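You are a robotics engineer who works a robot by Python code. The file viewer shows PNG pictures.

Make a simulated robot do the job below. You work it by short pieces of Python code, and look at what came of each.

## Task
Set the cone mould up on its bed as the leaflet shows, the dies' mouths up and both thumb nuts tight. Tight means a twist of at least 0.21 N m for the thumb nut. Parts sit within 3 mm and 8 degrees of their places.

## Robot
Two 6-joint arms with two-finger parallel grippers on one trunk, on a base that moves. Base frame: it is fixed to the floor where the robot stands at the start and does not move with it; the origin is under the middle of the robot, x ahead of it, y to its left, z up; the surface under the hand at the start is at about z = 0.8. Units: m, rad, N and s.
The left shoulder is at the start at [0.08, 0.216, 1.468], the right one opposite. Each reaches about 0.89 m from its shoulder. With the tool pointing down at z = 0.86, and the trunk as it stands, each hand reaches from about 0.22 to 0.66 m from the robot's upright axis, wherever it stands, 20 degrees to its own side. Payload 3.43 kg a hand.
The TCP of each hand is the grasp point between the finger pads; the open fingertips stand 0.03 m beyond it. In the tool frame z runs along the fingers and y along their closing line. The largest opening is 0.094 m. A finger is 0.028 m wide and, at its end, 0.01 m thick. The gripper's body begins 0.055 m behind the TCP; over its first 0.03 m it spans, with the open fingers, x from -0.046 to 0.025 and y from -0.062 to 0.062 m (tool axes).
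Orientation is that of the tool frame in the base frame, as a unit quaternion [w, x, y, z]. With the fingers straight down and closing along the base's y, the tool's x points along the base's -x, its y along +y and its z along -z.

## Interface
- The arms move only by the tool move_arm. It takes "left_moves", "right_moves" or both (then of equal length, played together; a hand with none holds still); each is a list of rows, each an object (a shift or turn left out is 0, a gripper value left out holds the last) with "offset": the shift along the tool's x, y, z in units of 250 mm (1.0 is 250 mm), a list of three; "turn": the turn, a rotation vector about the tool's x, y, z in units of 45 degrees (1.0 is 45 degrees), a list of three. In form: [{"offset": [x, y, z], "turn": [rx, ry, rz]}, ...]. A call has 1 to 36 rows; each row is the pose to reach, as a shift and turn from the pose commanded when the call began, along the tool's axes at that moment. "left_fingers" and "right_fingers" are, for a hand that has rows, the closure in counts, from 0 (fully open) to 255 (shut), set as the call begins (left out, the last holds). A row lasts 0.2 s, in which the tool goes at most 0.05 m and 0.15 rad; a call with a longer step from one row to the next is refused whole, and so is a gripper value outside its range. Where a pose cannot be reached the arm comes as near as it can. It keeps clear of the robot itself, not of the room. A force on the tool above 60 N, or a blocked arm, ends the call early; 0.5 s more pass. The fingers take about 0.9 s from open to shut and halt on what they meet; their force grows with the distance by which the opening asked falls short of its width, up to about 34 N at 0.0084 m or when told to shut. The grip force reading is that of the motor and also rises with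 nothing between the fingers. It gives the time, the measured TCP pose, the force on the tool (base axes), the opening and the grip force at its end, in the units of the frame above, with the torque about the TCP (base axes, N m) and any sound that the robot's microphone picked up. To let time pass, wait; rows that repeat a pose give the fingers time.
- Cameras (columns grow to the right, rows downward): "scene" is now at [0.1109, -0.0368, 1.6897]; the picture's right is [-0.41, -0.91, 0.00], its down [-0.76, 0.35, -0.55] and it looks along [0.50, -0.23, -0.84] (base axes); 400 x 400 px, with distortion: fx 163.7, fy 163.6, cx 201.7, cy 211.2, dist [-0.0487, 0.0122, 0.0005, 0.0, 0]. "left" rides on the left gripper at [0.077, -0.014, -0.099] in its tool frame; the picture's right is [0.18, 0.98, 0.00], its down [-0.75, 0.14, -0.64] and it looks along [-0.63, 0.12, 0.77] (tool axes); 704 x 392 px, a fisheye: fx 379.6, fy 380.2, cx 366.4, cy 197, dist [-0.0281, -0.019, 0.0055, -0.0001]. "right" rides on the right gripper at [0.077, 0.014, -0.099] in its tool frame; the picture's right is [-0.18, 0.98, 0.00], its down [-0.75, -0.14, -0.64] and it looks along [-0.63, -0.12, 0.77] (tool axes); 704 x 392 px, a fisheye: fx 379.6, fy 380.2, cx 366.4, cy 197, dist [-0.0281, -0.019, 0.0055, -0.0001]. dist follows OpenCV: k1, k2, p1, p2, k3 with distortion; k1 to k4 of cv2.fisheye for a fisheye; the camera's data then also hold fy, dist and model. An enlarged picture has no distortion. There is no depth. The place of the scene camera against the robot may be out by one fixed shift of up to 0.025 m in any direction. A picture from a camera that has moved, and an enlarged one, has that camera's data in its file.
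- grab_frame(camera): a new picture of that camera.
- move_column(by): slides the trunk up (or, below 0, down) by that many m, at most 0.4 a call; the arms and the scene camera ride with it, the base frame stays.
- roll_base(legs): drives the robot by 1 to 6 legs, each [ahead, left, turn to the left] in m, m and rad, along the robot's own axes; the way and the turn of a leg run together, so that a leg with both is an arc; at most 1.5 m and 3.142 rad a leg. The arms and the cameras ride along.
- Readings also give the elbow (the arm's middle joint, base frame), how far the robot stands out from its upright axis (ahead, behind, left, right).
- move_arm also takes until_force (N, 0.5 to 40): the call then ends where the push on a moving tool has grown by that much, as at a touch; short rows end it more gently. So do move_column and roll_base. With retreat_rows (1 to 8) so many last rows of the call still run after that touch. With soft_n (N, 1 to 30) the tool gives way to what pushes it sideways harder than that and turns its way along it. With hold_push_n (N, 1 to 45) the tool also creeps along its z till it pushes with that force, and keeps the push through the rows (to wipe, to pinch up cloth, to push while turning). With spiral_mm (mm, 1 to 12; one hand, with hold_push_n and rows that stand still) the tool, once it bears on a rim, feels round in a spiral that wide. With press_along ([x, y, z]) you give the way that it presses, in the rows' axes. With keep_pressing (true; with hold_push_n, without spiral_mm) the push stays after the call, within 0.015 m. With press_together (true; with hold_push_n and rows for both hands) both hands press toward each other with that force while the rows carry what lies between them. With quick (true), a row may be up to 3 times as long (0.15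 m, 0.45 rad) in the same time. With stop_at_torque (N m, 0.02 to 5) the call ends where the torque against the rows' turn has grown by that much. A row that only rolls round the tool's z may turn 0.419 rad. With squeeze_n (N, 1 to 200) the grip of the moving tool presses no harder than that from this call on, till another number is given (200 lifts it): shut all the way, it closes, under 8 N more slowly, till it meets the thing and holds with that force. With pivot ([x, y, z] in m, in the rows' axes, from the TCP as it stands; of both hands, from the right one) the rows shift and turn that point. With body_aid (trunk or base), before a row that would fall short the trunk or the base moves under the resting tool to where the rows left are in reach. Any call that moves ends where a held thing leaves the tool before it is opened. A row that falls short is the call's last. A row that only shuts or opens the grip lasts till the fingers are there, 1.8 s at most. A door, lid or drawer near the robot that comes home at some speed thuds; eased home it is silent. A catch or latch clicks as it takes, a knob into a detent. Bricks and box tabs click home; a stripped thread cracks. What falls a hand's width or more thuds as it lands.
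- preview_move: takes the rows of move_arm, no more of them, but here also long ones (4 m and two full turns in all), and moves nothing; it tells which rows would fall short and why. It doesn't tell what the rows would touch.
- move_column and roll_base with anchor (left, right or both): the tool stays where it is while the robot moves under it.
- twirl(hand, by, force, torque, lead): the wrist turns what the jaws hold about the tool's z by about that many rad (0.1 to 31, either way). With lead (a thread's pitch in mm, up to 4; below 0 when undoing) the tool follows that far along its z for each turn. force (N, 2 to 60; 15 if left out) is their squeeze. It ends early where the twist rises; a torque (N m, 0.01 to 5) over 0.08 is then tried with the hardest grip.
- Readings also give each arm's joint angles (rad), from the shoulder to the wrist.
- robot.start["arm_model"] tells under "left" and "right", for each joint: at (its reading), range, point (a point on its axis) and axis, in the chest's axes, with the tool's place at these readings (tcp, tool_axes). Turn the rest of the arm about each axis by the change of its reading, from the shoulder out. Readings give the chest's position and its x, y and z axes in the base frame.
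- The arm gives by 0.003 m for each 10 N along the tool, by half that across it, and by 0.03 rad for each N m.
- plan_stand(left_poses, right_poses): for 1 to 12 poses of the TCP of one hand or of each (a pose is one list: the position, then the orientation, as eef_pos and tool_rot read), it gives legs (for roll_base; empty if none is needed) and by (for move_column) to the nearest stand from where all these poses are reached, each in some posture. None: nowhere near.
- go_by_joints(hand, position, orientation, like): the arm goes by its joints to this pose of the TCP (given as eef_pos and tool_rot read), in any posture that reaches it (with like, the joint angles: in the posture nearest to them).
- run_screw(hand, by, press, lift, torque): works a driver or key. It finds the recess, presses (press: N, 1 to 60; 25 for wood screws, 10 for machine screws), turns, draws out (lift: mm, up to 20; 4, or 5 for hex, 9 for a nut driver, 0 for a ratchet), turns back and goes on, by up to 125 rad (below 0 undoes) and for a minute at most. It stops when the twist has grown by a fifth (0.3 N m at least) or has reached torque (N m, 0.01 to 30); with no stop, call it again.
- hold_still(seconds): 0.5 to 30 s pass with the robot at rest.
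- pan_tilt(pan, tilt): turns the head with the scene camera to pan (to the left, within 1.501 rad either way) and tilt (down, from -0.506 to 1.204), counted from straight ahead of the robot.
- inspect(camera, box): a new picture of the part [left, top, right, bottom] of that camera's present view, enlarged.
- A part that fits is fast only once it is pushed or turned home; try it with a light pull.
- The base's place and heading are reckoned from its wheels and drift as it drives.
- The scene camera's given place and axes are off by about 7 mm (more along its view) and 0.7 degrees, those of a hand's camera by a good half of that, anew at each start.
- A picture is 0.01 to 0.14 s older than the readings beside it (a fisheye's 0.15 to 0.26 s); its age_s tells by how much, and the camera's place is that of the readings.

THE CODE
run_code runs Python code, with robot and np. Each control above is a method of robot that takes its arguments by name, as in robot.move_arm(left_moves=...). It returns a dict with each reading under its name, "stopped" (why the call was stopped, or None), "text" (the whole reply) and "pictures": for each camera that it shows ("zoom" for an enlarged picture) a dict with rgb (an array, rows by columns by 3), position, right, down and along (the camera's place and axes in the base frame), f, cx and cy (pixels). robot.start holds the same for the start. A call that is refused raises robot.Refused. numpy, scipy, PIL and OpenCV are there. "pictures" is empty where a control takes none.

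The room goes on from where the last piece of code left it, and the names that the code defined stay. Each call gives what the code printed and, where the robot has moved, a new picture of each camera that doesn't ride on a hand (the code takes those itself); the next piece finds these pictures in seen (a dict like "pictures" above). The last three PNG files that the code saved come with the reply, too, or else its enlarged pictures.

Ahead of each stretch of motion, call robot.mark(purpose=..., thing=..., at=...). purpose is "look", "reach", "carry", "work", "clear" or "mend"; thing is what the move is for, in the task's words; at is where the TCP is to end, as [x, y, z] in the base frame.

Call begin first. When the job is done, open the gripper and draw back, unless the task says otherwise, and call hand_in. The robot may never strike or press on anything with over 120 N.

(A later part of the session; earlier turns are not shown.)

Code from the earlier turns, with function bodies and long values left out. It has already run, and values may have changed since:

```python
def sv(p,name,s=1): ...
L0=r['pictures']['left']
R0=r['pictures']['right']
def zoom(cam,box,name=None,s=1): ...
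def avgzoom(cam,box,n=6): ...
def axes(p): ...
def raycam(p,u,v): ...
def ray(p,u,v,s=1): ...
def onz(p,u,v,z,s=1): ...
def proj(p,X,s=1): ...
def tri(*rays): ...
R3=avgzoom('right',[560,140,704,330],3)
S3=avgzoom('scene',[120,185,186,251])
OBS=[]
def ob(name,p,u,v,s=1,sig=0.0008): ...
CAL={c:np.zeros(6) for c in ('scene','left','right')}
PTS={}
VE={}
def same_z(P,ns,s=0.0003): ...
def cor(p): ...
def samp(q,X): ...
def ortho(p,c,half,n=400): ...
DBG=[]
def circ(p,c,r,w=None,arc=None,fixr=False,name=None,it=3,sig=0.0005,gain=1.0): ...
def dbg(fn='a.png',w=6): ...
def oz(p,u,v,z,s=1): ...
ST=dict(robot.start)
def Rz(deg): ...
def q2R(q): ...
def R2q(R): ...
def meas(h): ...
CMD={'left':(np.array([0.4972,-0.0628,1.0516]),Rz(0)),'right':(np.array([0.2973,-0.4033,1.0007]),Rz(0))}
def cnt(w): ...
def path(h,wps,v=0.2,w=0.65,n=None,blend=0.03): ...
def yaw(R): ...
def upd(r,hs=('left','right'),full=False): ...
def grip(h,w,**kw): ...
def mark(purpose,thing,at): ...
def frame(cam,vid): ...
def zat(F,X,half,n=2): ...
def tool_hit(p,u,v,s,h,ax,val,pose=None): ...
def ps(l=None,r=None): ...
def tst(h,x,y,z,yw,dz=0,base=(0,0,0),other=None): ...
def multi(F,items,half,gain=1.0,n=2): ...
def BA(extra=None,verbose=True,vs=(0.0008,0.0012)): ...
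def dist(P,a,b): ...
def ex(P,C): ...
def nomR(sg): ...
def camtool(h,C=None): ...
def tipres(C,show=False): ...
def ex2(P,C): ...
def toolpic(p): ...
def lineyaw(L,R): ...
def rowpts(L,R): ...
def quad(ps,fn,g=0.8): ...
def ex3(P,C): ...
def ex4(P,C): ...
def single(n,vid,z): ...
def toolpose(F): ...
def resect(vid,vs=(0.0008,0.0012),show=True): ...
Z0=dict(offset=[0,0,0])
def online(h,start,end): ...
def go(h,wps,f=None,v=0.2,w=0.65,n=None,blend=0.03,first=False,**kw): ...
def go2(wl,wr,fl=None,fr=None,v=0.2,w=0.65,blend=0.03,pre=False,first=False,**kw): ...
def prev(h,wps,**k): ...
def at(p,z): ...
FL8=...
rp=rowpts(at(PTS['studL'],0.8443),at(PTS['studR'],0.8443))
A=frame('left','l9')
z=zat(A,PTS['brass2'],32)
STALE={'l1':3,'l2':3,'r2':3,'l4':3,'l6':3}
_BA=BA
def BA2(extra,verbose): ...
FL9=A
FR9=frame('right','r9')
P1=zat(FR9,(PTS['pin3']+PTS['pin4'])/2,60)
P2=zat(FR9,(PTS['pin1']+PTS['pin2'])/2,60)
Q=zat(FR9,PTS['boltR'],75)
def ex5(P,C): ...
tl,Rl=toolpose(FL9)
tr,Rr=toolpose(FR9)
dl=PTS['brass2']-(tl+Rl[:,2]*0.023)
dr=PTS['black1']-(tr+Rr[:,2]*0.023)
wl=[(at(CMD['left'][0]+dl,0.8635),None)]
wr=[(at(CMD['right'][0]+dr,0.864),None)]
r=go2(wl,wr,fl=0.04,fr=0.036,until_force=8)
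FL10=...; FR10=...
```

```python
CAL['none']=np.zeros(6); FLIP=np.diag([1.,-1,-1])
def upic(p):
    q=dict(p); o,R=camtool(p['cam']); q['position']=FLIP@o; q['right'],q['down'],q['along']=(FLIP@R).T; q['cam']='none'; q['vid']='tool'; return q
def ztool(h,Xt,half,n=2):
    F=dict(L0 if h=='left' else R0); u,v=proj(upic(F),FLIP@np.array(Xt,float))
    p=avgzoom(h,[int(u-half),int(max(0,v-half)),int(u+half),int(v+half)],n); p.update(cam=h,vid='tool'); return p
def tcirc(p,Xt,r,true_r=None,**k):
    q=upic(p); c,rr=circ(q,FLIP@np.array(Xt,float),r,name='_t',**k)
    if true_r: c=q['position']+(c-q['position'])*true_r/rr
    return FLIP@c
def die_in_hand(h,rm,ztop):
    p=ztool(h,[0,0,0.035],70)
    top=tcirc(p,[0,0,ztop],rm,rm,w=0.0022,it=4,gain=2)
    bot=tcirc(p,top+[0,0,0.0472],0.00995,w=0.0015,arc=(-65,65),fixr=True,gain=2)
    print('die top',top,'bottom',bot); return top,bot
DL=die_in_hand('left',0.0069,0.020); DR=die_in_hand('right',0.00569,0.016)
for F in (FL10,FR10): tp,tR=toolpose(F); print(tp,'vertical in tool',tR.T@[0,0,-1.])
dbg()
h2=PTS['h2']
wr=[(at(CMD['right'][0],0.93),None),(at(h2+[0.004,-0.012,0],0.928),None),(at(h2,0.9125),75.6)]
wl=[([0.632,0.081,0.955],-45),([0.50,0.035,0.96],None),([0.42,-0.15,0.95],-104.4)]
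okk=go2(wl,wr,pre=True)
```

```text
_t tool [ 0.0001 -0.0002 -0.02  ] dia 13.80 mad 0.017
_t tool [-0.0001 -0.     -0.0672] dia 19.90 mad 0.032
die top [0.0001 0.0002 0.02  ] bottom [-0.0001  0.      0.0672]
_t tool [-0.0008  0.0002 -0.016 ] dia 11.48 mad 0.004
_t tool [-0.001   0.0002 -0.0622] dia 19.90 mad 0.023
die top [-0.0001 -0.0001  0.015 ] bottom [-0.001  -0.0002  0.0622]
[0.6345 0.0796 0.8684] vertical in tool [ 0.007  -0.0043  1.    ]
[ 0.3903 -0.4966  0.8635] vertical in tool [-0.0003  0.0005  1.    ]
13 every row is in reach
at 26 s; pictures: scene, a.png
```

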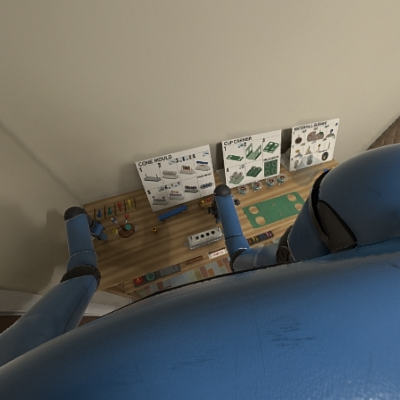

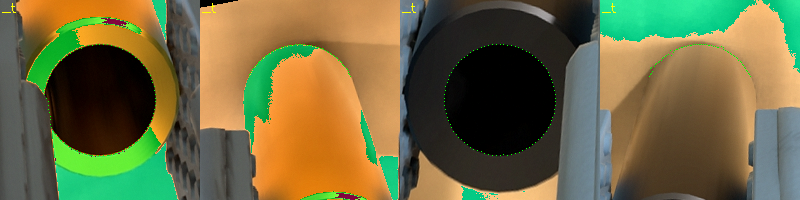

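```python
def die_in_hand(h,rm,ztop):
    p=ztool(h,[0,0,0.035],70)
    top=tcirc(p,[0,0,ztop],rm,rm,w=0.0022,it=4,gain=1.5)
    bot=tcirc(p,top+[0,0,0.0457],0.00995,w=0.0012,arc=(-65,65),fixr=True,gain=1.5)
    print('die top',top,'bottom',bot); return top,bot
NV=[10]
def settle(h):
    r=robot.hold_still(seconds=0.5); ST.update({k:v for k,v in r.items() if k!='pictures'}); NV[0]+=1
    return frame(h,h[0]+str(NV[0]))
mark('carry','black die',at(h2,0.8755))
go2(wl,wr)
F=settle('right'); sv(F,'b.png',1.5)
multi(F,[('h3',0.0105,None,dict(w=0.002)),('h4',0.0105,None,dict(w=0.002)),('barhL',0.0046,None,dict(w=0.003,it=4))],40); resect(F['vid'])
DR=die_in_hand('right',0.00569,0.015)
tp,tR=toolpose(F); print(tp,tR[:,2],'top',tp+tR@DR[0]-h2,'bot',tp+tR@DR[1]-h2)
dbg(); quad([zat(F,h2,60)],'c.png')
```

```text
t 29.3 left [ 0.4196 -0.1489  0.9534] yaw -104.5 zax [0.0032 0.0024] cmd [ 0.42 -0.15  0.95] F [0.6, 0.0, -1.0] T [-0.01, 0.01, -0.01] open 0.0192 33.6 chest [-0.0235, -0.0977, 1.4163]
t 29.3 right [ 0.351  -0.3617  0.9123] yaw 75.6 zax [-0.0004 -0.0028] cmd [ 0.35   -0.3621  0.9125] F [0.4, 0.1, -1.6] T [0.03, -0.01, -0.02] open 0.0192 34.5 chest [-0.0235, -0.0977, 1.4163]
left joints allow a turn about the tool's z of: [1.745, -4.189] | right joints allow a turn about the tool's z of: [4.363, -1.571] | stops so far: 1, the hardest at 92 N | stopped: None
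h3 r11 [ 0.3433 -0.3908  0.844 ] dia 20.83 mad 0.038
h4 r11 [ 0.3362 -0.4195  0.844 ] dia 20.25 mad 0.101
barhL r11 [ 0.5925 -0.2372  0.8202] dia 7.71 mad 0.232
r11 [-0.0008 -0.0006  0.0004 -0.0001  0.0005  0.0056] {'h3': 0.32, 'h4': 0.28, 'barhL': 0.23}
_t tool [-0.0002  0.0001 -0.015 ] dia 11.40 mad 0.011
_t tool [-0.0003  0.     -0.0605] dia 19.90 mad 0.016
die top [-0.     -0.0001  0.0148] bottom [-0.0003 -0.      0.0605]
[ 0.3497 -0.362   0.9131] [-0.0006  0.0005 -1.    ] top [-0.0002  0.      0.0544] bot [-0.0002  0.0003  0.0087]
at 30 s; pictures: scene, b.png, a.png, c.png
```

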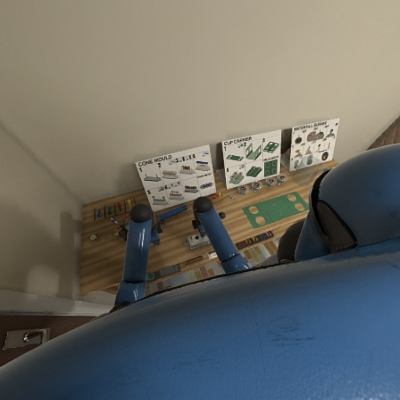

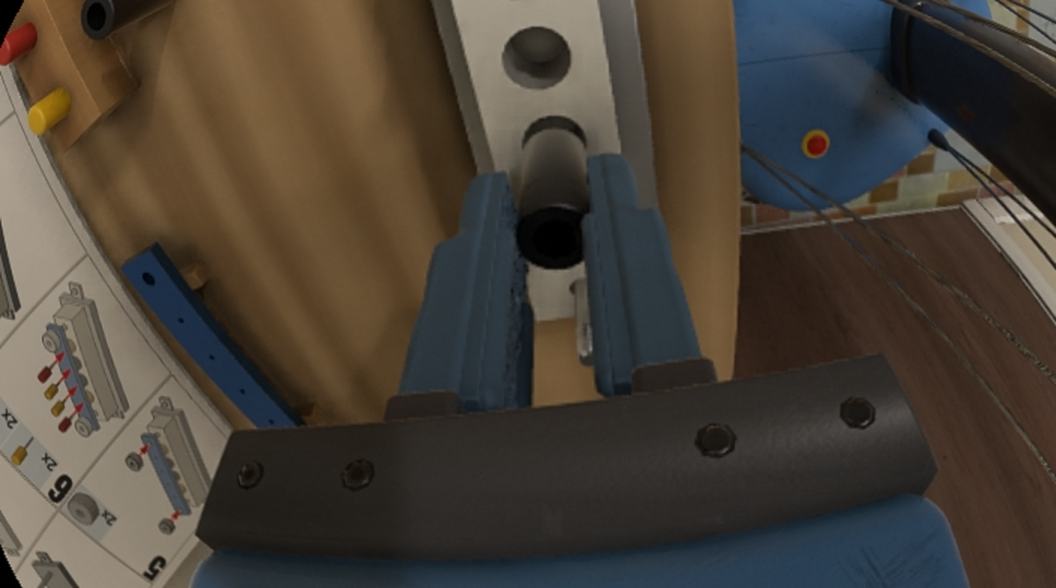

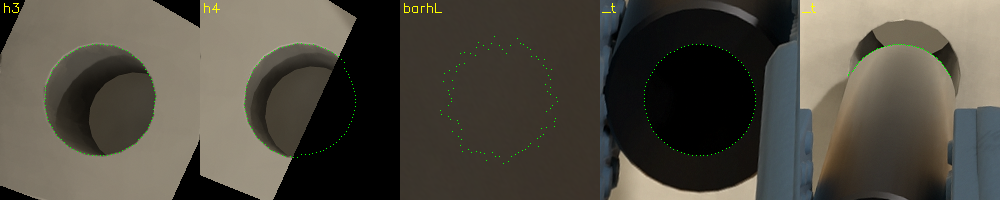

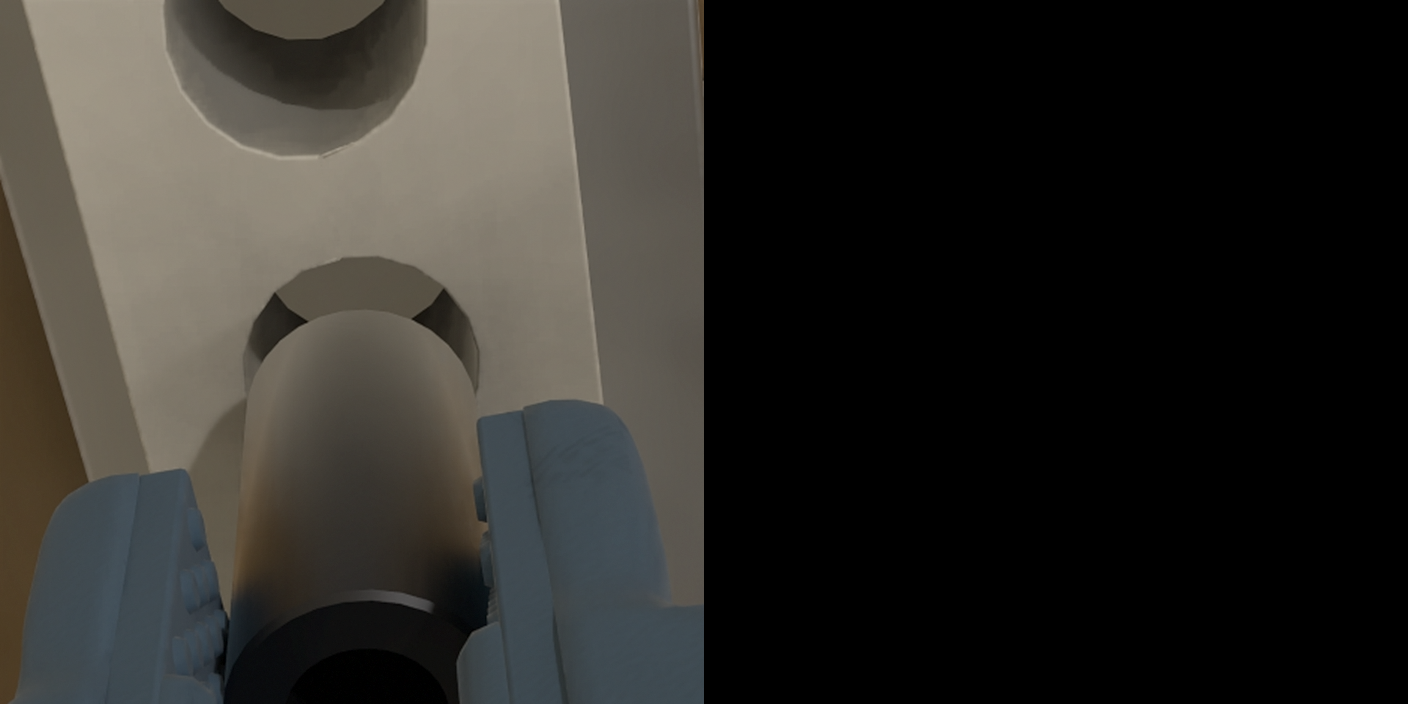

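```python
import io,contextlib
def land(F,items,half=36,tol=0.07):
    OBS[:]=[o for o in OBS if o['vid']!=F['vid']]; VE.pop(F['vid'],None); pics={}
    for rnd in range(2):
        for it_ in items:
            nm,r=it_[:2]; k=dict(w=min(0.002,r*0.45),it=4); k.update(it_[2] if len(it_)>2 else {})
            if any(o['vid']==F['vid'] and o['n']==nm for o in OBS): continue
            u,v=proj(cor(F),PTS[nm])
            if not(5<u<700 and 0<v<330): continue
            if nm not in pics: pics[nm]=zat(F,PTS[nm],half if r>0.008 else 26)
            s=io.StringIO()
            with contextlib.redirect_stdout(s): c,rr=circ(pics[nm],PTS[nm],r,name=nm,**k)
            good=float(s.getvalue().split()[-1])<tol and abs(rr/r-1)<0.05
            if not good: OBS.pop()
            if good or rnd: print(s.getvalue().strip(),'' if good else 'DROPPED')
            else: DBG.pop()
        resect(F['vid'],show=bool(rnd))
    return toolpose(F)
ARC={'right':dict(arc=(-104-65,-104+65),fixr=True),'left':dict(arc=(76-65,76+65),fixr=True)}
tp,tR=land(F,[('h3',0.0105),('h2',0.01045,ARC['right']),('barhR',0.00465),('barh4',0.00195),('black2',0.0057)])
e=tp+tR@DR[1]-h2; print(tp,'bot',e); dbg()
if abs(e[:2]).max()<0.0012:
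    c=CMD['right'][0]-e*[1,1,0]
    r=go('right',[(at(c,0.9105),None),(at(c,0.874),None)],until_force=6,blend=0.001)
    FS=frame('scene','sx'); quad([zat(FS,h2,18),ztool('right',[0,0,0.03],70)],'b.png')
```

```text
h3 r11 [ 0.3433 -0.3908  0.844 ] dia 20.82 mad 0.045 
h2 r11 [ 0.3506 -0.3618  0.844 ] dia 20.90 mad 0.048 
barhR r11 [ 0.5748 -0.386   0.8202] dia 9.23 mad 0.019 
barh4 r11 [ 0.578  -0.3553  0.8202] dia 3.84 mad 0.019 
black2 r11 [ 0.4705 -0.4951  0.8481] dia 11.39 mad 0.014 
r11 [-0.0009 -0.0004  0.0004  0.0004 -0.0005 -0.002 ] {'h3': 0.04, 'h2': 0.03, 'barhR': 0.13, 'barh4': 0.1, 'black2': 0.12}
[ 0.3502 -0.362   0.9132] bot [0.0003 0.0003 0.0087]
t 32.2 right [ 0.3514 -0.3615  0.8753] yaw 75.6 zax [-0.0004 -0.0028] cmd [ 0.3497 -0.3624  0.8753] F [0.4, 0.2, -1.0] T [0.01, -0.01, -0.04] open 0.0192 34.1 chest [-0.023, -0.099, 1.4161]
right joints allow a turn about the tool's z of: [4.363, -1.571] | stops so far: 1, the hardest at 92 N | stopped in row 3 (right hand): the force on the tool changed by as much as was asked; the commanded pose now lies on the row's line, as far along as the tool got | stopped: stopped in row 3 (right hand): the force on the tool changed by as much as was asked; the commanded pose now lies on the row's line, as far along as the tool got
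at 32 s; pictures: scene, a.png, b.png
```

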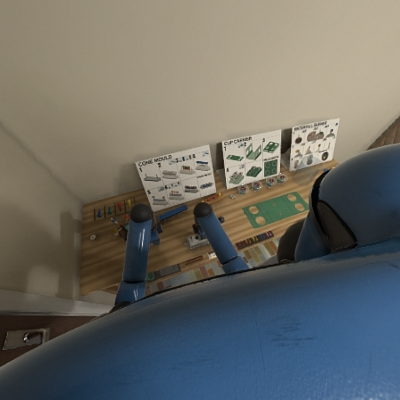

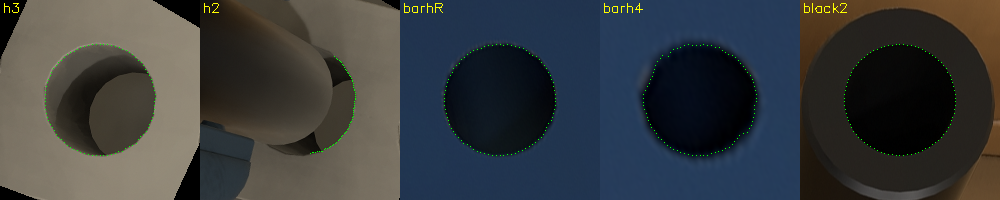

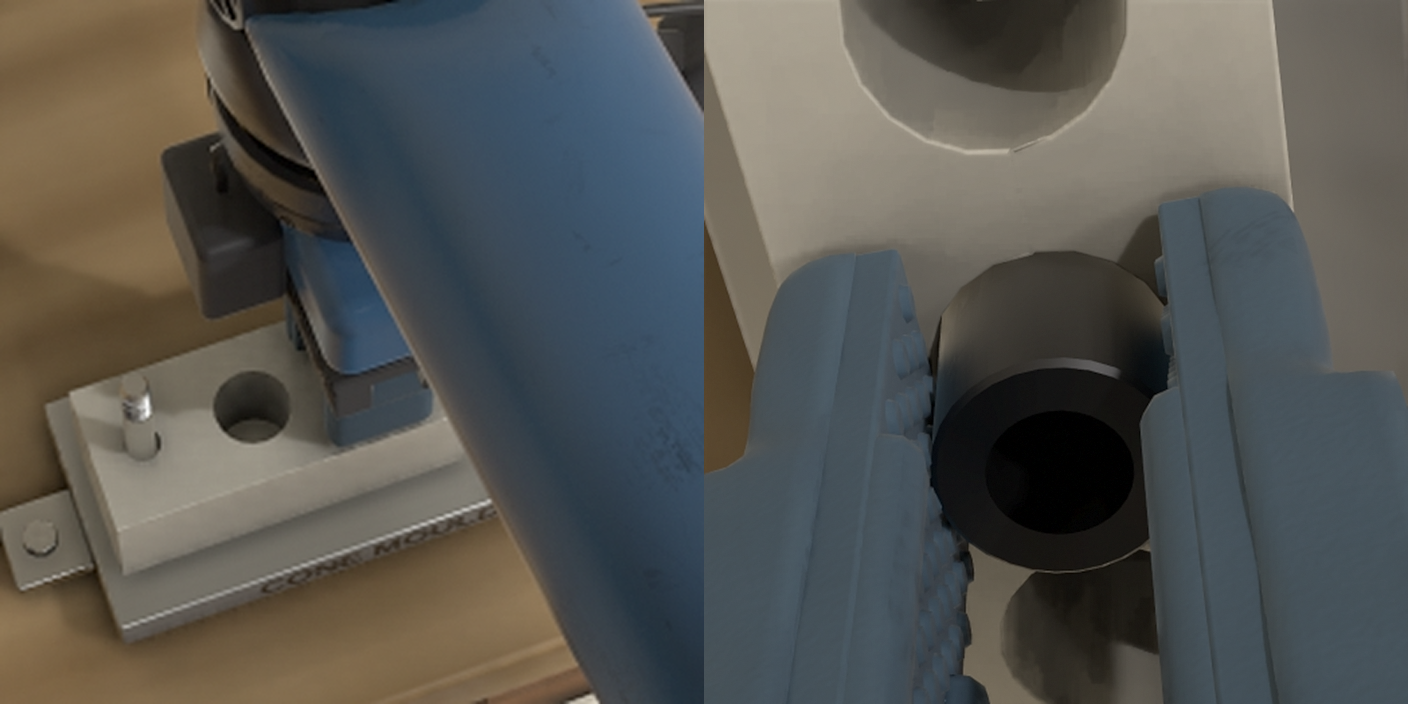

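```python
def go2(wl,wr,fl=None,fr=None,v=0.2,w=0.65,blend=0.03,pre=False,dl=0,dr=0,**kw):
    n=max(len(path('left',wl,v,w,None,blend)[0])+dl,len(path('right',wr,v,w,None,blend)[0])+dr)
    a,ea=path('left',wl,v,w,n-dl,blend); b,eb=path('right',wr,v,w,n-dr,blend); a=[Z0]*dl+a; b=[Z0]*dr+b
    if pre:
        t=robot.preview_move(left_moves=a,right_moves=b)['text']
        P=[np.array([CMD[h][0]+CMD[h][1]@np.array(x['offset'])*0.25 for x in rows]) for h,rows in (('left',a),('right',b))]
        d=np.linalg.norm((P[0]-P[1])[:,:2],axis=1).min(); print(n,t,'min gap',d); return t.startswith('every row') and d>0.165
    if fl is not None: kw['left_fingers']=cnt(fl)
    if fr is not None: kw['right_fingers']=cnt(fr)
    r=robot.move_arm(left_moves=a,right_moves=b,**kw); ST.update({k:v for k,v in r.items() if k!='pictures'})
    CMD['left'],CMD['right']=(ea,eb) if not r['stopped'] else (meas('left'),meas('right'))
    return upd(r)
h1=PTS['h1']; k2=PTS['black2']
wr=[(at(CMD['right'][0],0.925),None),(at(k2+[-0.01,0.01,0],0.92),None),(at(k2,0.89),75.6)]
wl=[(at(h1+[0.04,0.02,0],0.94),None),(at(h1+[0.005,0,0],0.932),None),(at(h1+[0.001,0,0],0.915),-104.4)]
if go2(wl,wr,pre=True,dl=3,blend=0.02):
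    mark('clear','black die',wr[0][0]); grip('right',0.038)
    mark('carry','brass die',at(h1,0.88))
    go2(wl,wr,dl=3,blend=0.02)
    F=settle('left'); FRa=frame('right','r%d'%NV[0]); sv(F,'b.png',1.5); sv(FRa,'c.png',1.5)
    tp,tR=land(F,[('h1',0.01045,ARC['left']),('barhR',0.00465),('barh4',0.00195),('barh2',0.00195),('studL',0.003),('black2',0.0057)])
    DL=die_in_hand('left',0.0069,0.02); e=tp+tR@DL[1]-h1; print(tp,tR[:,2],'bot',e)
    tp2,tR2=land(FRa,[('black2',0.0057),('studR',0.003)]); print(tp2-k2)
    dbg()
```

```text
11 every row is in reach min gap 0.17982438522238015
t 32.9 right [ 0.3494 -0.3615  0.8748] yaw 75.6 zax [-0.0004 -0.0028] cmd [ 0.3497 -0.3624  0.8753] F [-0.3, 0.3, 0.0] T [0.0, 0.01, 0.0] open 0.0381 0.1 chest [-0.0234, -0.0988, 1.4162]
right joints allow a turn about the tool's z of: [4.363, -1.571] | stops so far: 1, the hardest at 92 N | stopped: None
t 35.7 left [ 0.3582 -0.3313  0.9182] yaw -104.2 zax [0.0063 0.0049] cmd [ 0.3584 -0.333   0.915 ] F [0.6, -0.4, -1.1] T [0.01, -0.01, 0.04] open 0.0192 34.4 chest [-0.0231, -0.0992, 1.4162]
t 35.7 right [ 0.4723 -0.4966  0.8907] yaw 75.6 zax [-0.0016 -0.0012] cmd [ 0.4698 -0.4958  0.89  ] F [-0.7, 0.8, -0.7] T [0.01, -0.04, 0.03] open 0.0381 0.1 chest [-0.0231, -0.0992, 1.4162]
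left joints allow a turn about the tool's z of: [2.094, -2.094] | right joints allow a turn about the tool's z of: [4.538, -1.222] | stops so far: 1, the hardest at 92 N | stopped: None
h1 l12 [ 0.3574 -0.3328  0.844 ] dia 20.90 mad 0.053 
barhR l12 [ 0.5753 -0.3863  0.8202] dia 9.24 mad 0.027 
barh4 l12 [ 0.5786 -0.3556  0.8202] dia 3.88 mad 0.034 
barh2 l12 [ 0.5848 -0.2959  0.8202] dia 3.91 mad 0.017 
studL l12 [ 0.3649 -0.3023  0.8821] dia 5.98 mad 0.017 
black2 l12 [ 0.4705 -0.4957  0.8481] dia 11.27 mad 0.037 
l12 [-0.0001 -0.0003 -0.0003 -0.0001 -0.0003 -0.0012] {'h1': 0.13, 'barhR': 0.06, 'barh4': 0.0, 'barh2': 0.02, 'studL': 0.05, 'black2': 0.18}
_t tool [ 0.0001 -0.0002 -0.02  ] dia 13.81 mad 0.018
_t tool [ 0.0006  0.0001 -0.0656] dia 19.90 mad 0.032
die top [0.0002 0.0002 0.0199] bottom [ 0.0006 -0.0001  0.0656]
[ 0.3575 -0.3312  0.9197] [ 0.0056  0.0036 -1.    ] bot [0.0005 0.0026 0.0101]
black2 r12 [ 0.4718 -0.4969  0.8481] dia 11.32 mad 0.005 
studR r12 [ 0.3282 -0.4501  0.8821] dia 5.96 mad 0.018 
r12 [-0.0021  0.0006  0.0009  0.0004  0.0006  0.0002] {'black2': 0.02, 'studR': 0.03}
[0.0001 0.0004 0.0429]
at 36 s; pictures: scene, b.png, c.png, a.png
```

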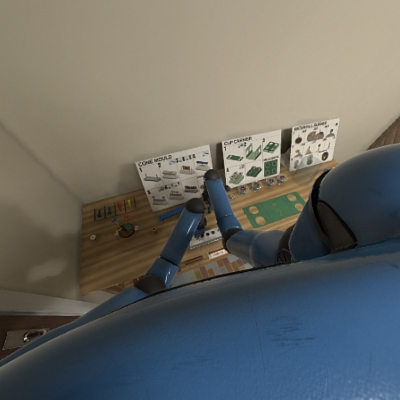

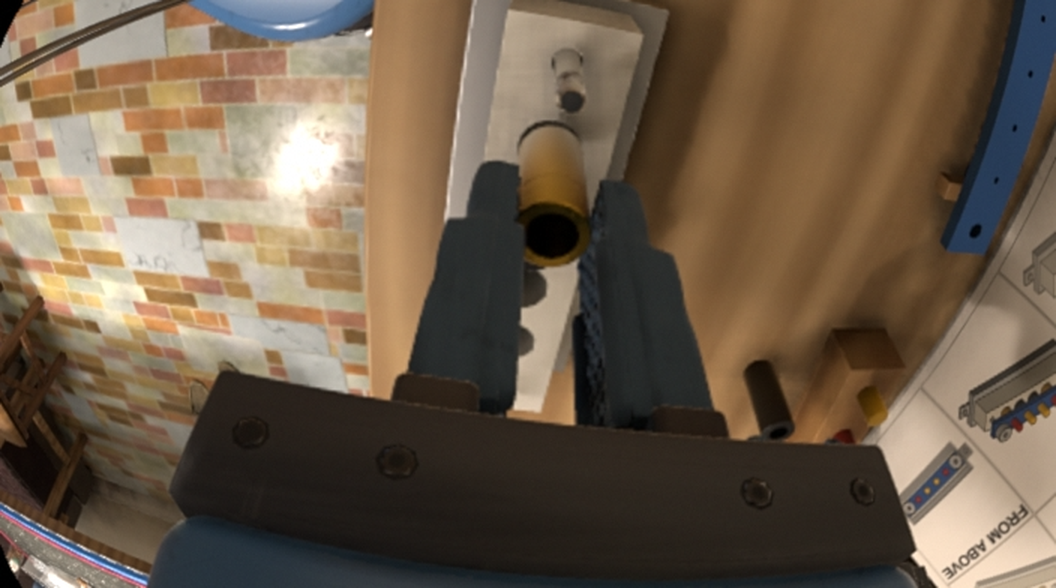

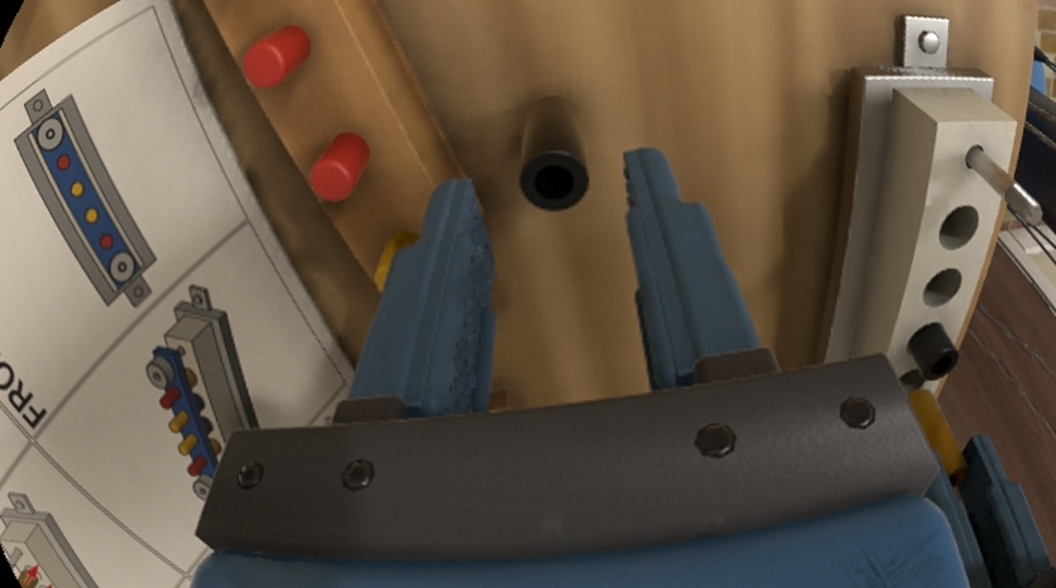

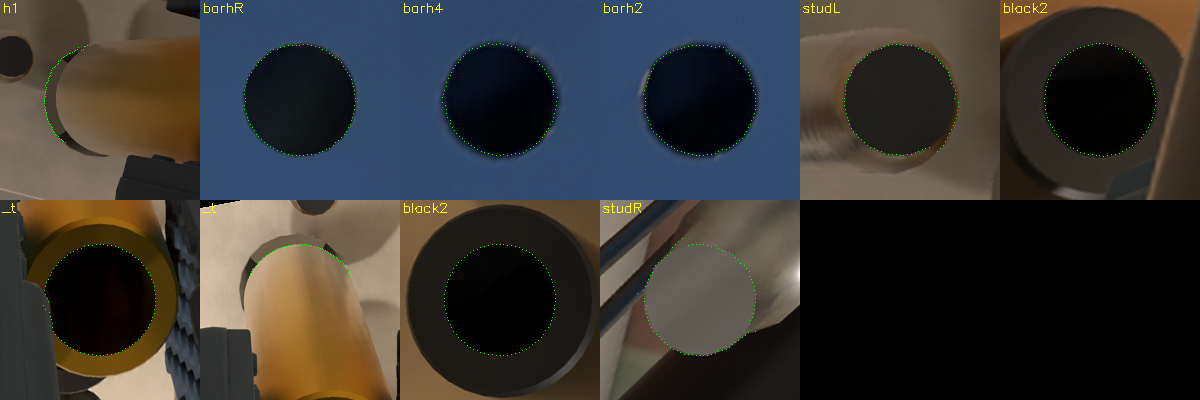

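```python
wl=[(CMD['left'][0]-e*[1,1,0]-[0,0,0.004],None)]; wr=[(at(CMD['right'][0]-(tp2-k2),0.864),None)]
mark('reach','black die',wr[0][0])
r=go2(wl,wr,until_force=6)
if not r['stopped']:
    grip('right',0); NV[0]+=1; F=frame('left','l%d'%NV[0])
    tp,tR=land(F,[('h1',0.01045,ARC['left']),('barhR',0.00465),('barh4',0.00195),('barh2',0.00195),('studL',0.003)])
    e=tp+tR@DL[1]-h1; print(tp,tR[:,2],'bot',e)
    DR=die_in_hand('right',0.00569,0.016); dbg()
```

```text
t 37.8 left [ 0.3587 -0.3357  0.9119] yaw -104.4 zax [0.0047 0.0037] cmd [ 0.3579 -0.3356  0.911 ] F [0.5, -0.6, -1.2] T [-0.02, 0.0, 0.0] open 0.0192 34.0 chest [-0.0232, -0.099, 1.4162]
t 37.8 right [ 0.4699 -0.4939  0.8651] yaw 75.6 zax [-0.0004 -0.0028] cmd [ 0.4697 -0.4962  0.864 ] F [-0.8, 0.7, 0.2] T [0.02, -0.01, 0.0] open 0.0381 0.0 chest [-0.0232, -0.099, 1.4162]
left joints allow a turn about the tool's z of: [2.094, -1.92] | right joints allow a turn about the tool's z of: [4.538, -1.222] | stops so far: 1, the hardest at 92 N | stopped: None
t 38.5 right [ 0.4703 -0.4941  0.8647] yaw 75.6 zax [-0.0004 -0.0028] cmd [ 0.4697 -0.4962  0.864 ] F [0.3, -0.2, -0.3] T [0.0, -0.01, 0.01] open 0.0189 34.0 chest [-0.0232, -0.099, 1.4162]
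right joints allow a turn about the tool's z of: [4.538, -1.222] | stops so far: 1, the hardest at 92 N | stopped: None
h1 l13 [ 0.3572 -0.3336  0.844 ] dia 20.90 mad 0.054 
barhR l13 [ 0.5748 -0.3873  0.8202] dia 9.23 mad 0.021 
barh4 l13 [ 0.5781 -0.3565  0.8202] dia 3.87 mad 0.033 
barh2 l13 [ 0.5845 -0.2969  0.8202] dia 3.92 mad 0.017 
studL l13 [ 0.3646 -0.3032  0.8821] dia 5.98 mad 0.016 
l13 [ 0.0001  0.0006 -0.0003 -0.0005 -0.0005 -0.0003] {'h1': 0.11, 'barhR': 0.09, 'barh4': 0.03, 'barh2': 0.08, 'studL': 0.12}
[ 0.3569 -0.3346  0.9146] [ 0.0049  0.0049 -1.    ] bot [-0.0001 -0.0007  0.005 ]
_t tool [ 0.0009  0.0004 -0.016 ] dia 11.38 mad 0.015
_t tool [ 0.0007  0.0008 -0.0617] dia 19.90 mad 0.016
die top [ 0.0009 -0.0004  0.016 ] bottom [ 0.0007 -0.0008  0.0617]
at 39 s; pictures: scene, a.png
```

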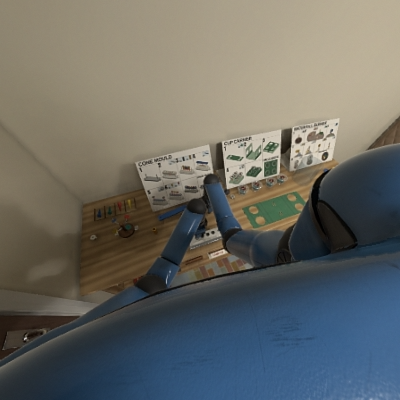

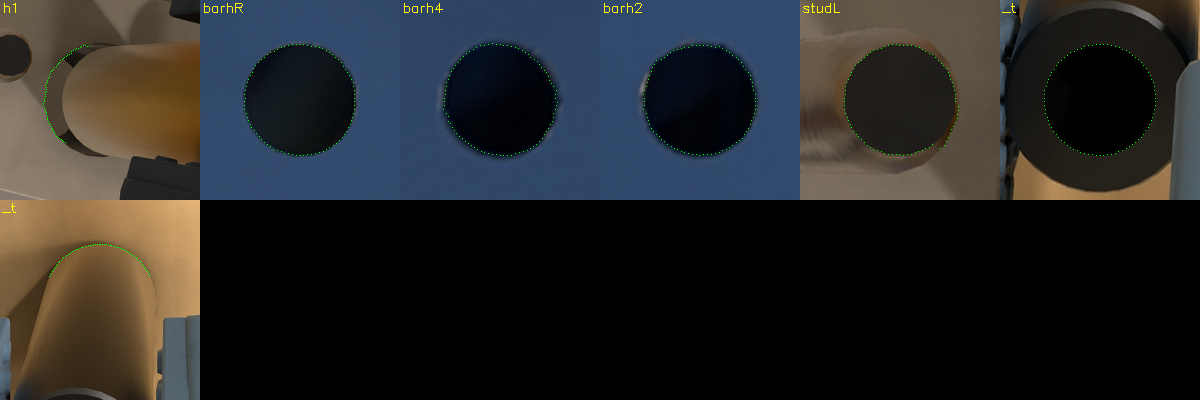

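```python
c=CMD['left'][0]-e*[1,1,0]
mark('carry','brass die',at(h1,0.88))
r=go('left',[(at(c,0.9095),None),(at(c+[0.0002,0.0006,0],0.874),None)],until_force=6,blend=0.001)
FR_=frame('right','rx'); quad([zat(FR_,h1,50),ztool('left',[0,0,0.03],70)],'b.png')
```

```text
t 40.3 left [ 0.3569 -0.3335  0.8787] yaw -104.4 zax [0.006  0.0021] cmd [ 0.3583 -0.3343  0.874 ] F [0.9, 0.0, 2.0] T [0.0, -0.03, -0.01] open 0.0192 33.4 chest [-0.0235, -0.0987, 1.4162]
left joints allow a turn about the tool's z of: [2.094, -3.665] | stops so far: 1, the hardest at 92 N | stopped: None
at 40 s; pictures: scene, b.png
```

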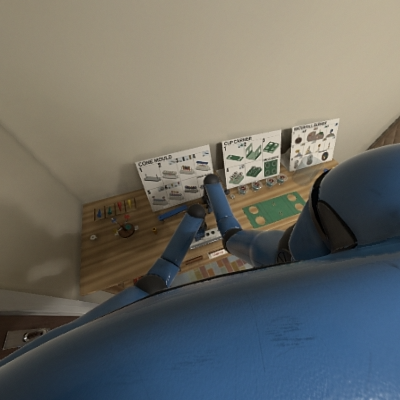

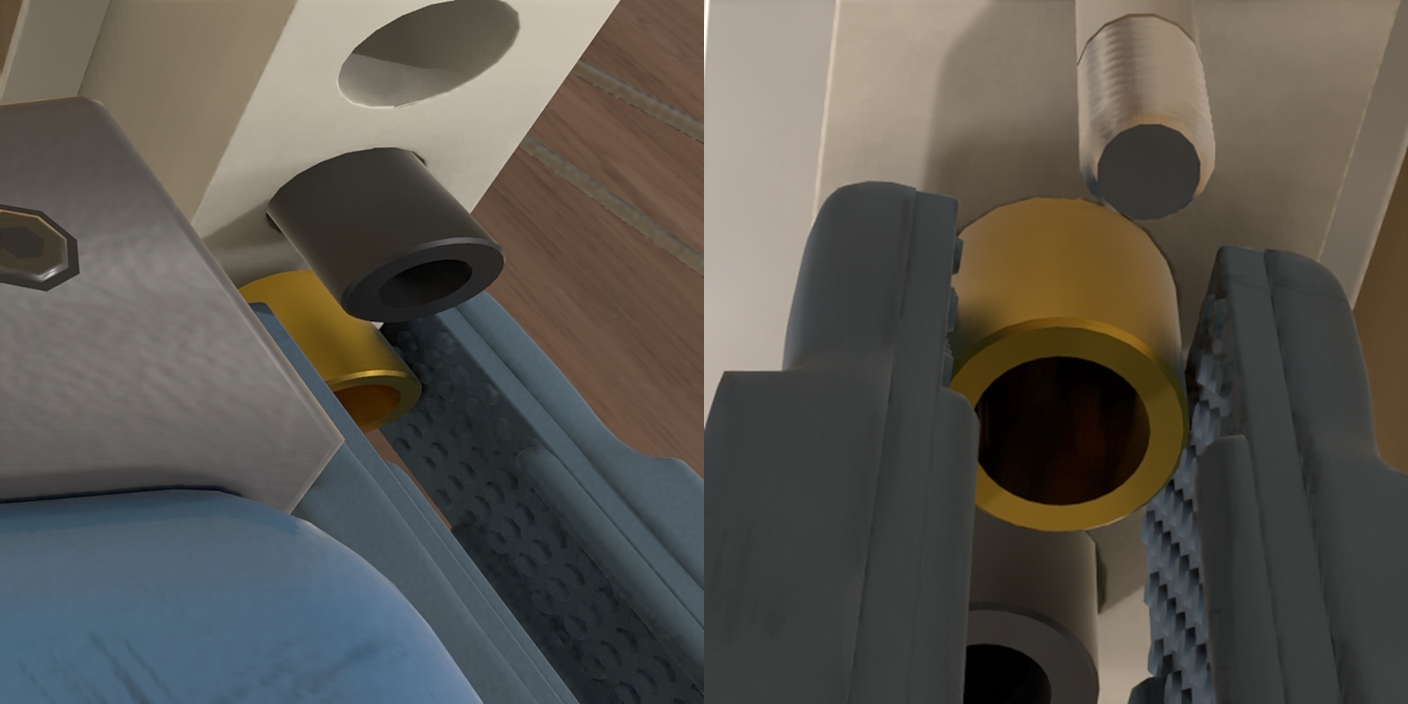

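```python
def flat(r): o,d=r; d=d*[1,1,0]; return o*[1,1,0],d/np.linalg.norm(d)
for a,b in (((95,105),(720,1210)),((10,10),(860,1395))):
    print('wall corner',tri(flat(ray(cor(S3),*a,2.5)),flat(ray(cor(R3),*b,2)))[0])
print('table corner',oz(S3,113,113,0.8,2.5),oz(R3,718,1182,0.8,2),'edge',oz(S3,33,970,0.8,2.5))
for u,v in ((222,372),(885,447),(170,495),(912,545)):
    o,d=ray(toolpic(FL9),u,v,1.5); print(o+d*(-0.055-o[2])/d[2], o+d*(0.025-o[0])/d[0])
FS=frame('scene','sx'); W=zat(FS,[0.6,0.2,0.8],75); sv(W,'a.png',2.5); sv(FL9,'b.png',1.5)
```

```text
wall corner [0.9988 0.1421 0.    ]
wall corner [1.0229 0.1579 0.    ]
table corner [0.9754 0.1324 0.8   ] [0.9719 0.1303 0.8   ] edge [0.5644 0.2361 0.8   ]
[ 0.0226 -0.0469 -0.055 ] [ 0.025  -0.0455 -0.0568]
[ 0.0228  0.0483 -0.055 ] [ 0.025   0.0458 -0.0567]
[-0.0219 -0.0729 -0.055 ] [ 0.025  -0.0453 -0.0749]
[-0.0166  0.0907 -0.055 ] [ 0.025   0.0442 -0.0736]
at 40 s; pictures: a.png, b.png
```

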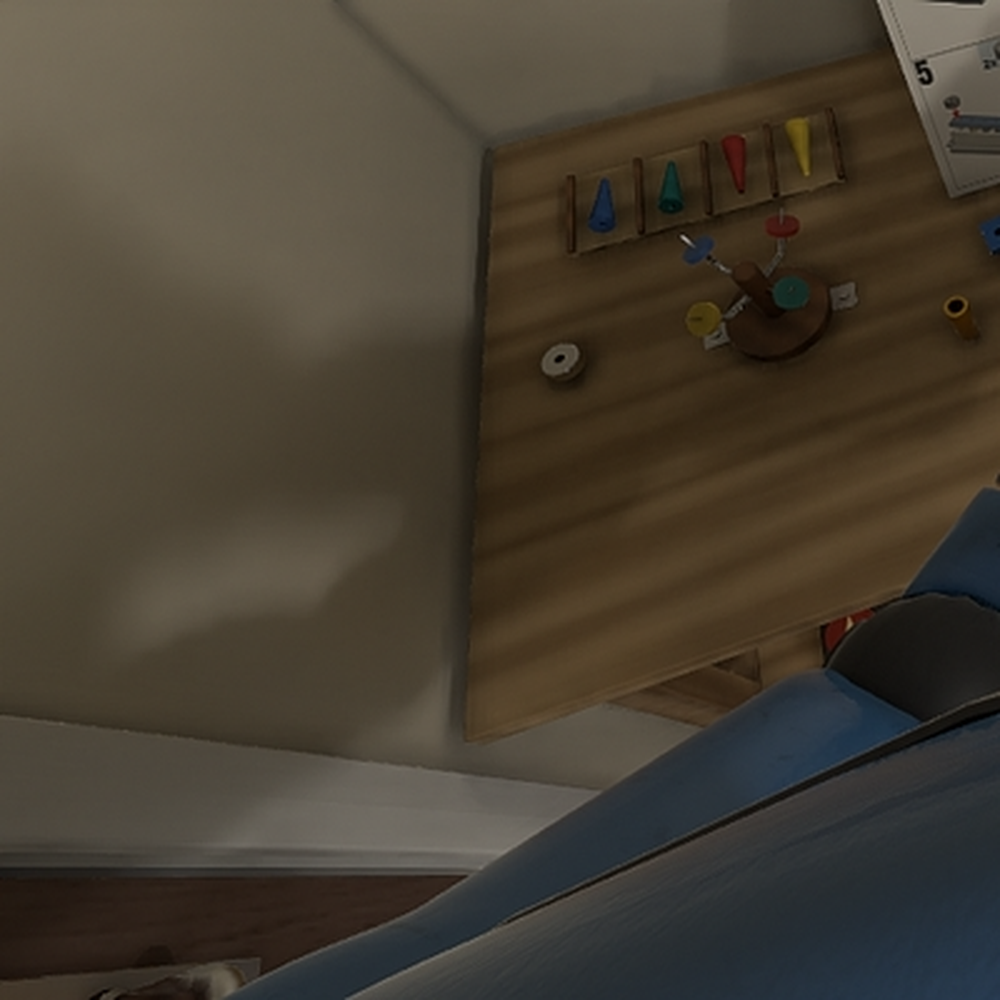

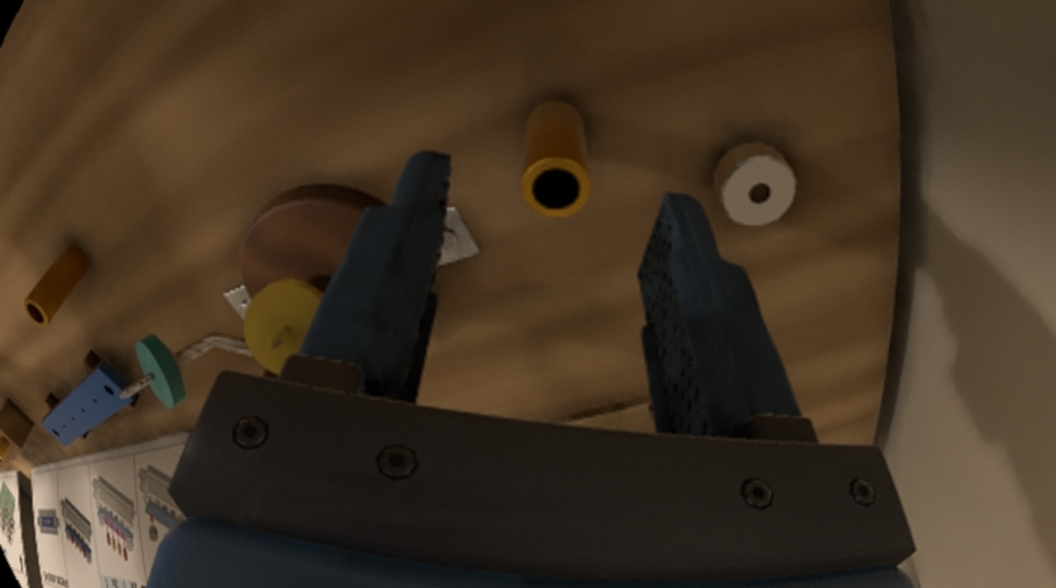

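```python
h3=PTS['h3']; h4=PTS['h4']; nL=PTS['nutL']
off=(Rz(75.6)@DR[1])*[1,1,0]
wl=[(at(CMD['left'][0],0.95),-104.4),([0.49,-0.03,0.96],None),([0.59,0.095,0.955],-35),(at(nL+[-0.002,-0.003,0],0.94),-25)]
wr=[(at(CMD['right'][0],0.93),None),(at(h3+[0.015,-0.008,0],0.928),None),(at(h3-off,0.911),75.6)]
if go2(wl,wr,pre=True,v=0.22,blend=0.025):
    mark('clear','brass die',wl[0][0]); grip('left',0.05)
    mark('carry','black die',at(h3,0.876))
    go2(wl,wr,v=0.22,blend=0.025)
    F=settle('right'); sv(F,'b.png',1.5)
    tp,tR=land(F,[('h4',0.0105),('h3',0.01045,ARC['right']),('barhR',0.00465),('barh4',0.00195)])
    DR=die_in_hand('right',0.00569,0.016); e=tp+tR@DR[1]-h3; print(tp,tR[:,2],'bot',e,'top',tp+tR@DR[0]-h3); dbg()
```

```text
17 every row is in reach min gap 0.1965335629898551
t 41.1 left [ 0.3582 -0.3322  0.8773] yaw -104.4 zax [0.006  0.0021] cmd [ 0.3583 -0.3343  0.874 ] F [0.4, -0.9, 0.2] T [0.03, 0.0, 0.0] open 0.0502 0.0 chest [-0.0233, -0.0989, 1.4161]
left joints allow a turn about the tool's z of: [2.094, -3.665] | stops so far: 1, the hardest at 92 N | stopped: None
t 45.7 left [0.6874 0.1273 0.9463] yaw -25.0 zax [0.0048 0.003 ] cmd [0.688  0.1288 0.94  ] F [0.0, -0.2, -0.4] T [0.0, -0.01, 0.02] open 0.0502 0.0 chest [-0.0233, -0.0989, 1.4162]
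t 45.7 right [ 0.3426 -0.3895  0.9123] yaw 75.6 zax [-0.0016 -0.0012] cmd [ 0.342  -0.3902  0.911 ] F [0.4, 0.2, -1.3] T [0.0, 0.01, -0.01] open 0.0188 33.7 chest [-0.0233, -0.0989, 1.4162]
left joints allow a turn about the tool's z of: [2.443, -3.491] | right joints allow a turn about the tool's z of: [4.363, -1.396] | stops so far: 1, the hardest at 92 N | stopped: None
h4 r14 [ 0.3366 -0.4184  0.844 ] dia 20.96 mad 0.037 
h3 r14 [ 0.3439 -0.3893  0.844 ] dia 20.90 mad 0.042 
barhR r14 [ 0.5761 -0.385   0.8202] dia 9.23 mad 0.019 
barh4 r14 [ 0.578  -0.356   0.8202] dia 3.85 mad 0.025 
r14 [-0.0014 -0.0018  0.0002 -0.0003 -0.     -0.0003] {'h4': 0.12, 'h3': 0.07, 'barhR': 0.02, 'barh4': 0.06}
_t tool [ 0.001  0.    -0.016] dia 11.39 mad 0.012
_t tool [ 0.0008  0.0003 -0.0616] dia 19.90 mad 0.014
die top [ 0.001  -0.      0.0159] bottom [ 0.0008 -0.0003  0.0616]
[ 0.3417 -0.3895  0.9131] [-0.0024 -0.0012 -1.    ] bot [-0.0009  0.0007  0.0075] top [-0.0012  0.0006  0.0532]
at 46 s; pictures: scene, b.png, a.png
```

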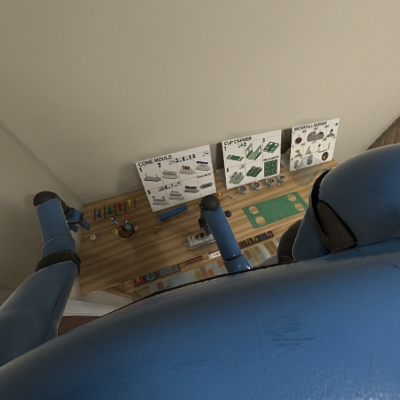

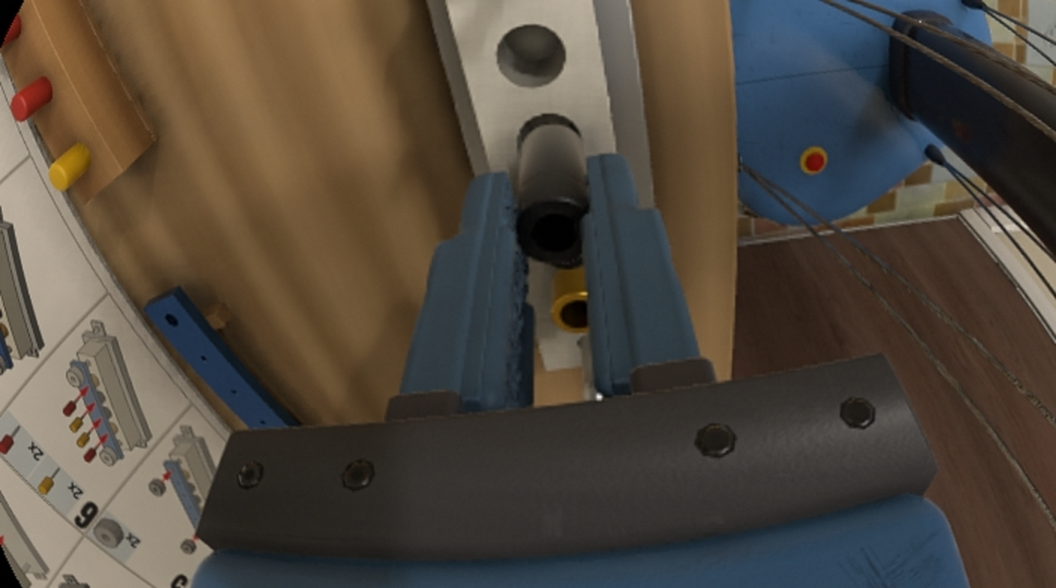

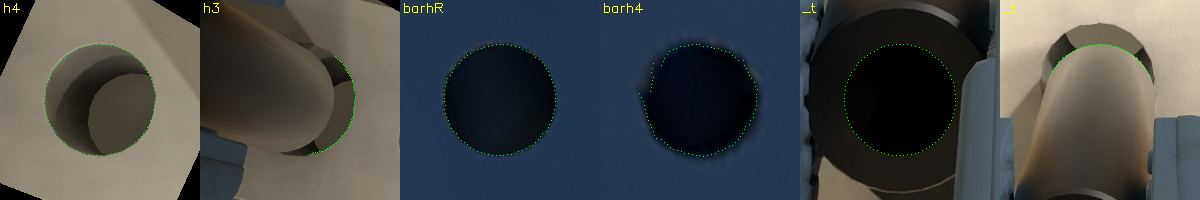

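```python
c=CMD['right'][0]-e*[1,1,0]
r=go('right',[(at(c,0.909),None),(at(c,0.8735),None)],until_force=6,blend=0.001)
quad([ztool('right',[0,0,0.03],70)],'c.png')
b1=PTS['brass1']
if meas('right')[0][2]<0.8785:
    wr=[(at(CMD['right'][0],0.93),None),(at(b1+[-0.012,-0.012,0],0.925),None),(at(b1,0.89),80)]
    if prev('right',wr):
        mark('clear','black die',wr[0][0]); grip('right',0.038)
        mark('reach','brass die',at(b1,0.864)); go('right',wr,v=0.22,blend=0.025)
        F=settle('right'); sv(F,'b.png',1.5)
        tp,tR=land(F,[('brass1',0.0069),('barhL',0.00465)]); print(tp-b1,tR[:,2]); dbg()
```

```text
t 48.6 right [ 0.3445 -0.3892  0.8763] yaw 75.6 zax [-0.0016 -0.0012] cmd [ 0.3429 -0.3909  0.8763] F [0.4, 0.0, 0.0] T [0.0, -0.01, 0.03] open 0.0188 33.8 chest [-0.023, -0.0989, 1.4161]
right joints allow a turn about the tool's z of: [4.538, -1.396] | stops so far: 1, the hardest at 92 N | stopped in row 3 (right hand): the force on the tool changed by as much as was asked; the commanded pose now lies on the row's line, as far along as the tool got | stopped: stopped in row 3 (right hand): the force on the tool changed by as much as was asked; the commanded pose now lies on the row's line, as far along as the tool got
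11 every row is in reach
t 49.1 right [ 0.3448 -0.3892  0.8762] yaw 75.6 zax [-0.0016 -0.0012] cmd [ 0.3429 -0.3909  0.8763] F [0.2, -0.4, 0.1] T [-0.01, 0.0, 0.01] open 0.0378 0.0 chest [-0.0231, -0.0988, 1.4162]
right joints allow a turn about the tool's z of: [4.538, -1.396] | stops so far: 1, the hardest at 92 N | stopped: None
t 51.5 right [ 0.5276 -0.1682  0.8877] yaw 79.6 zax [-0.0028  0.0003] cmd [ 0.5263 -0.1689  0.89  ] F [-0.3, 0.7, -0.4] T [0.02, 0.02, -0.01] open 0.0378 0.0 chest [-0.0233, -0.099, 1.4162]
right joints allow a turn about the tool's z of: [4.014, -1.92] | stops so far: 1, the hardest at 92 N | stopped: None
brass1 r15 [ 0.5279 -0.1696  0.8482] dia 13.60 mad 0.003 
barhL r15 [ 0.5919 -0.2352  0.8202] dia 9.23 mad 0.016 
r15 [-0.002  -0.0005  0.0019 -0.0001  0.0006 -0.0008] {'brass1': 0.14, 'barhL': 0.16}
[-0.0007 -0.0001  0.04  ] [ 0.0002  0.0024 -1.    ]
at 52 s; pictures: scene, c.png, b.png, a.png
```

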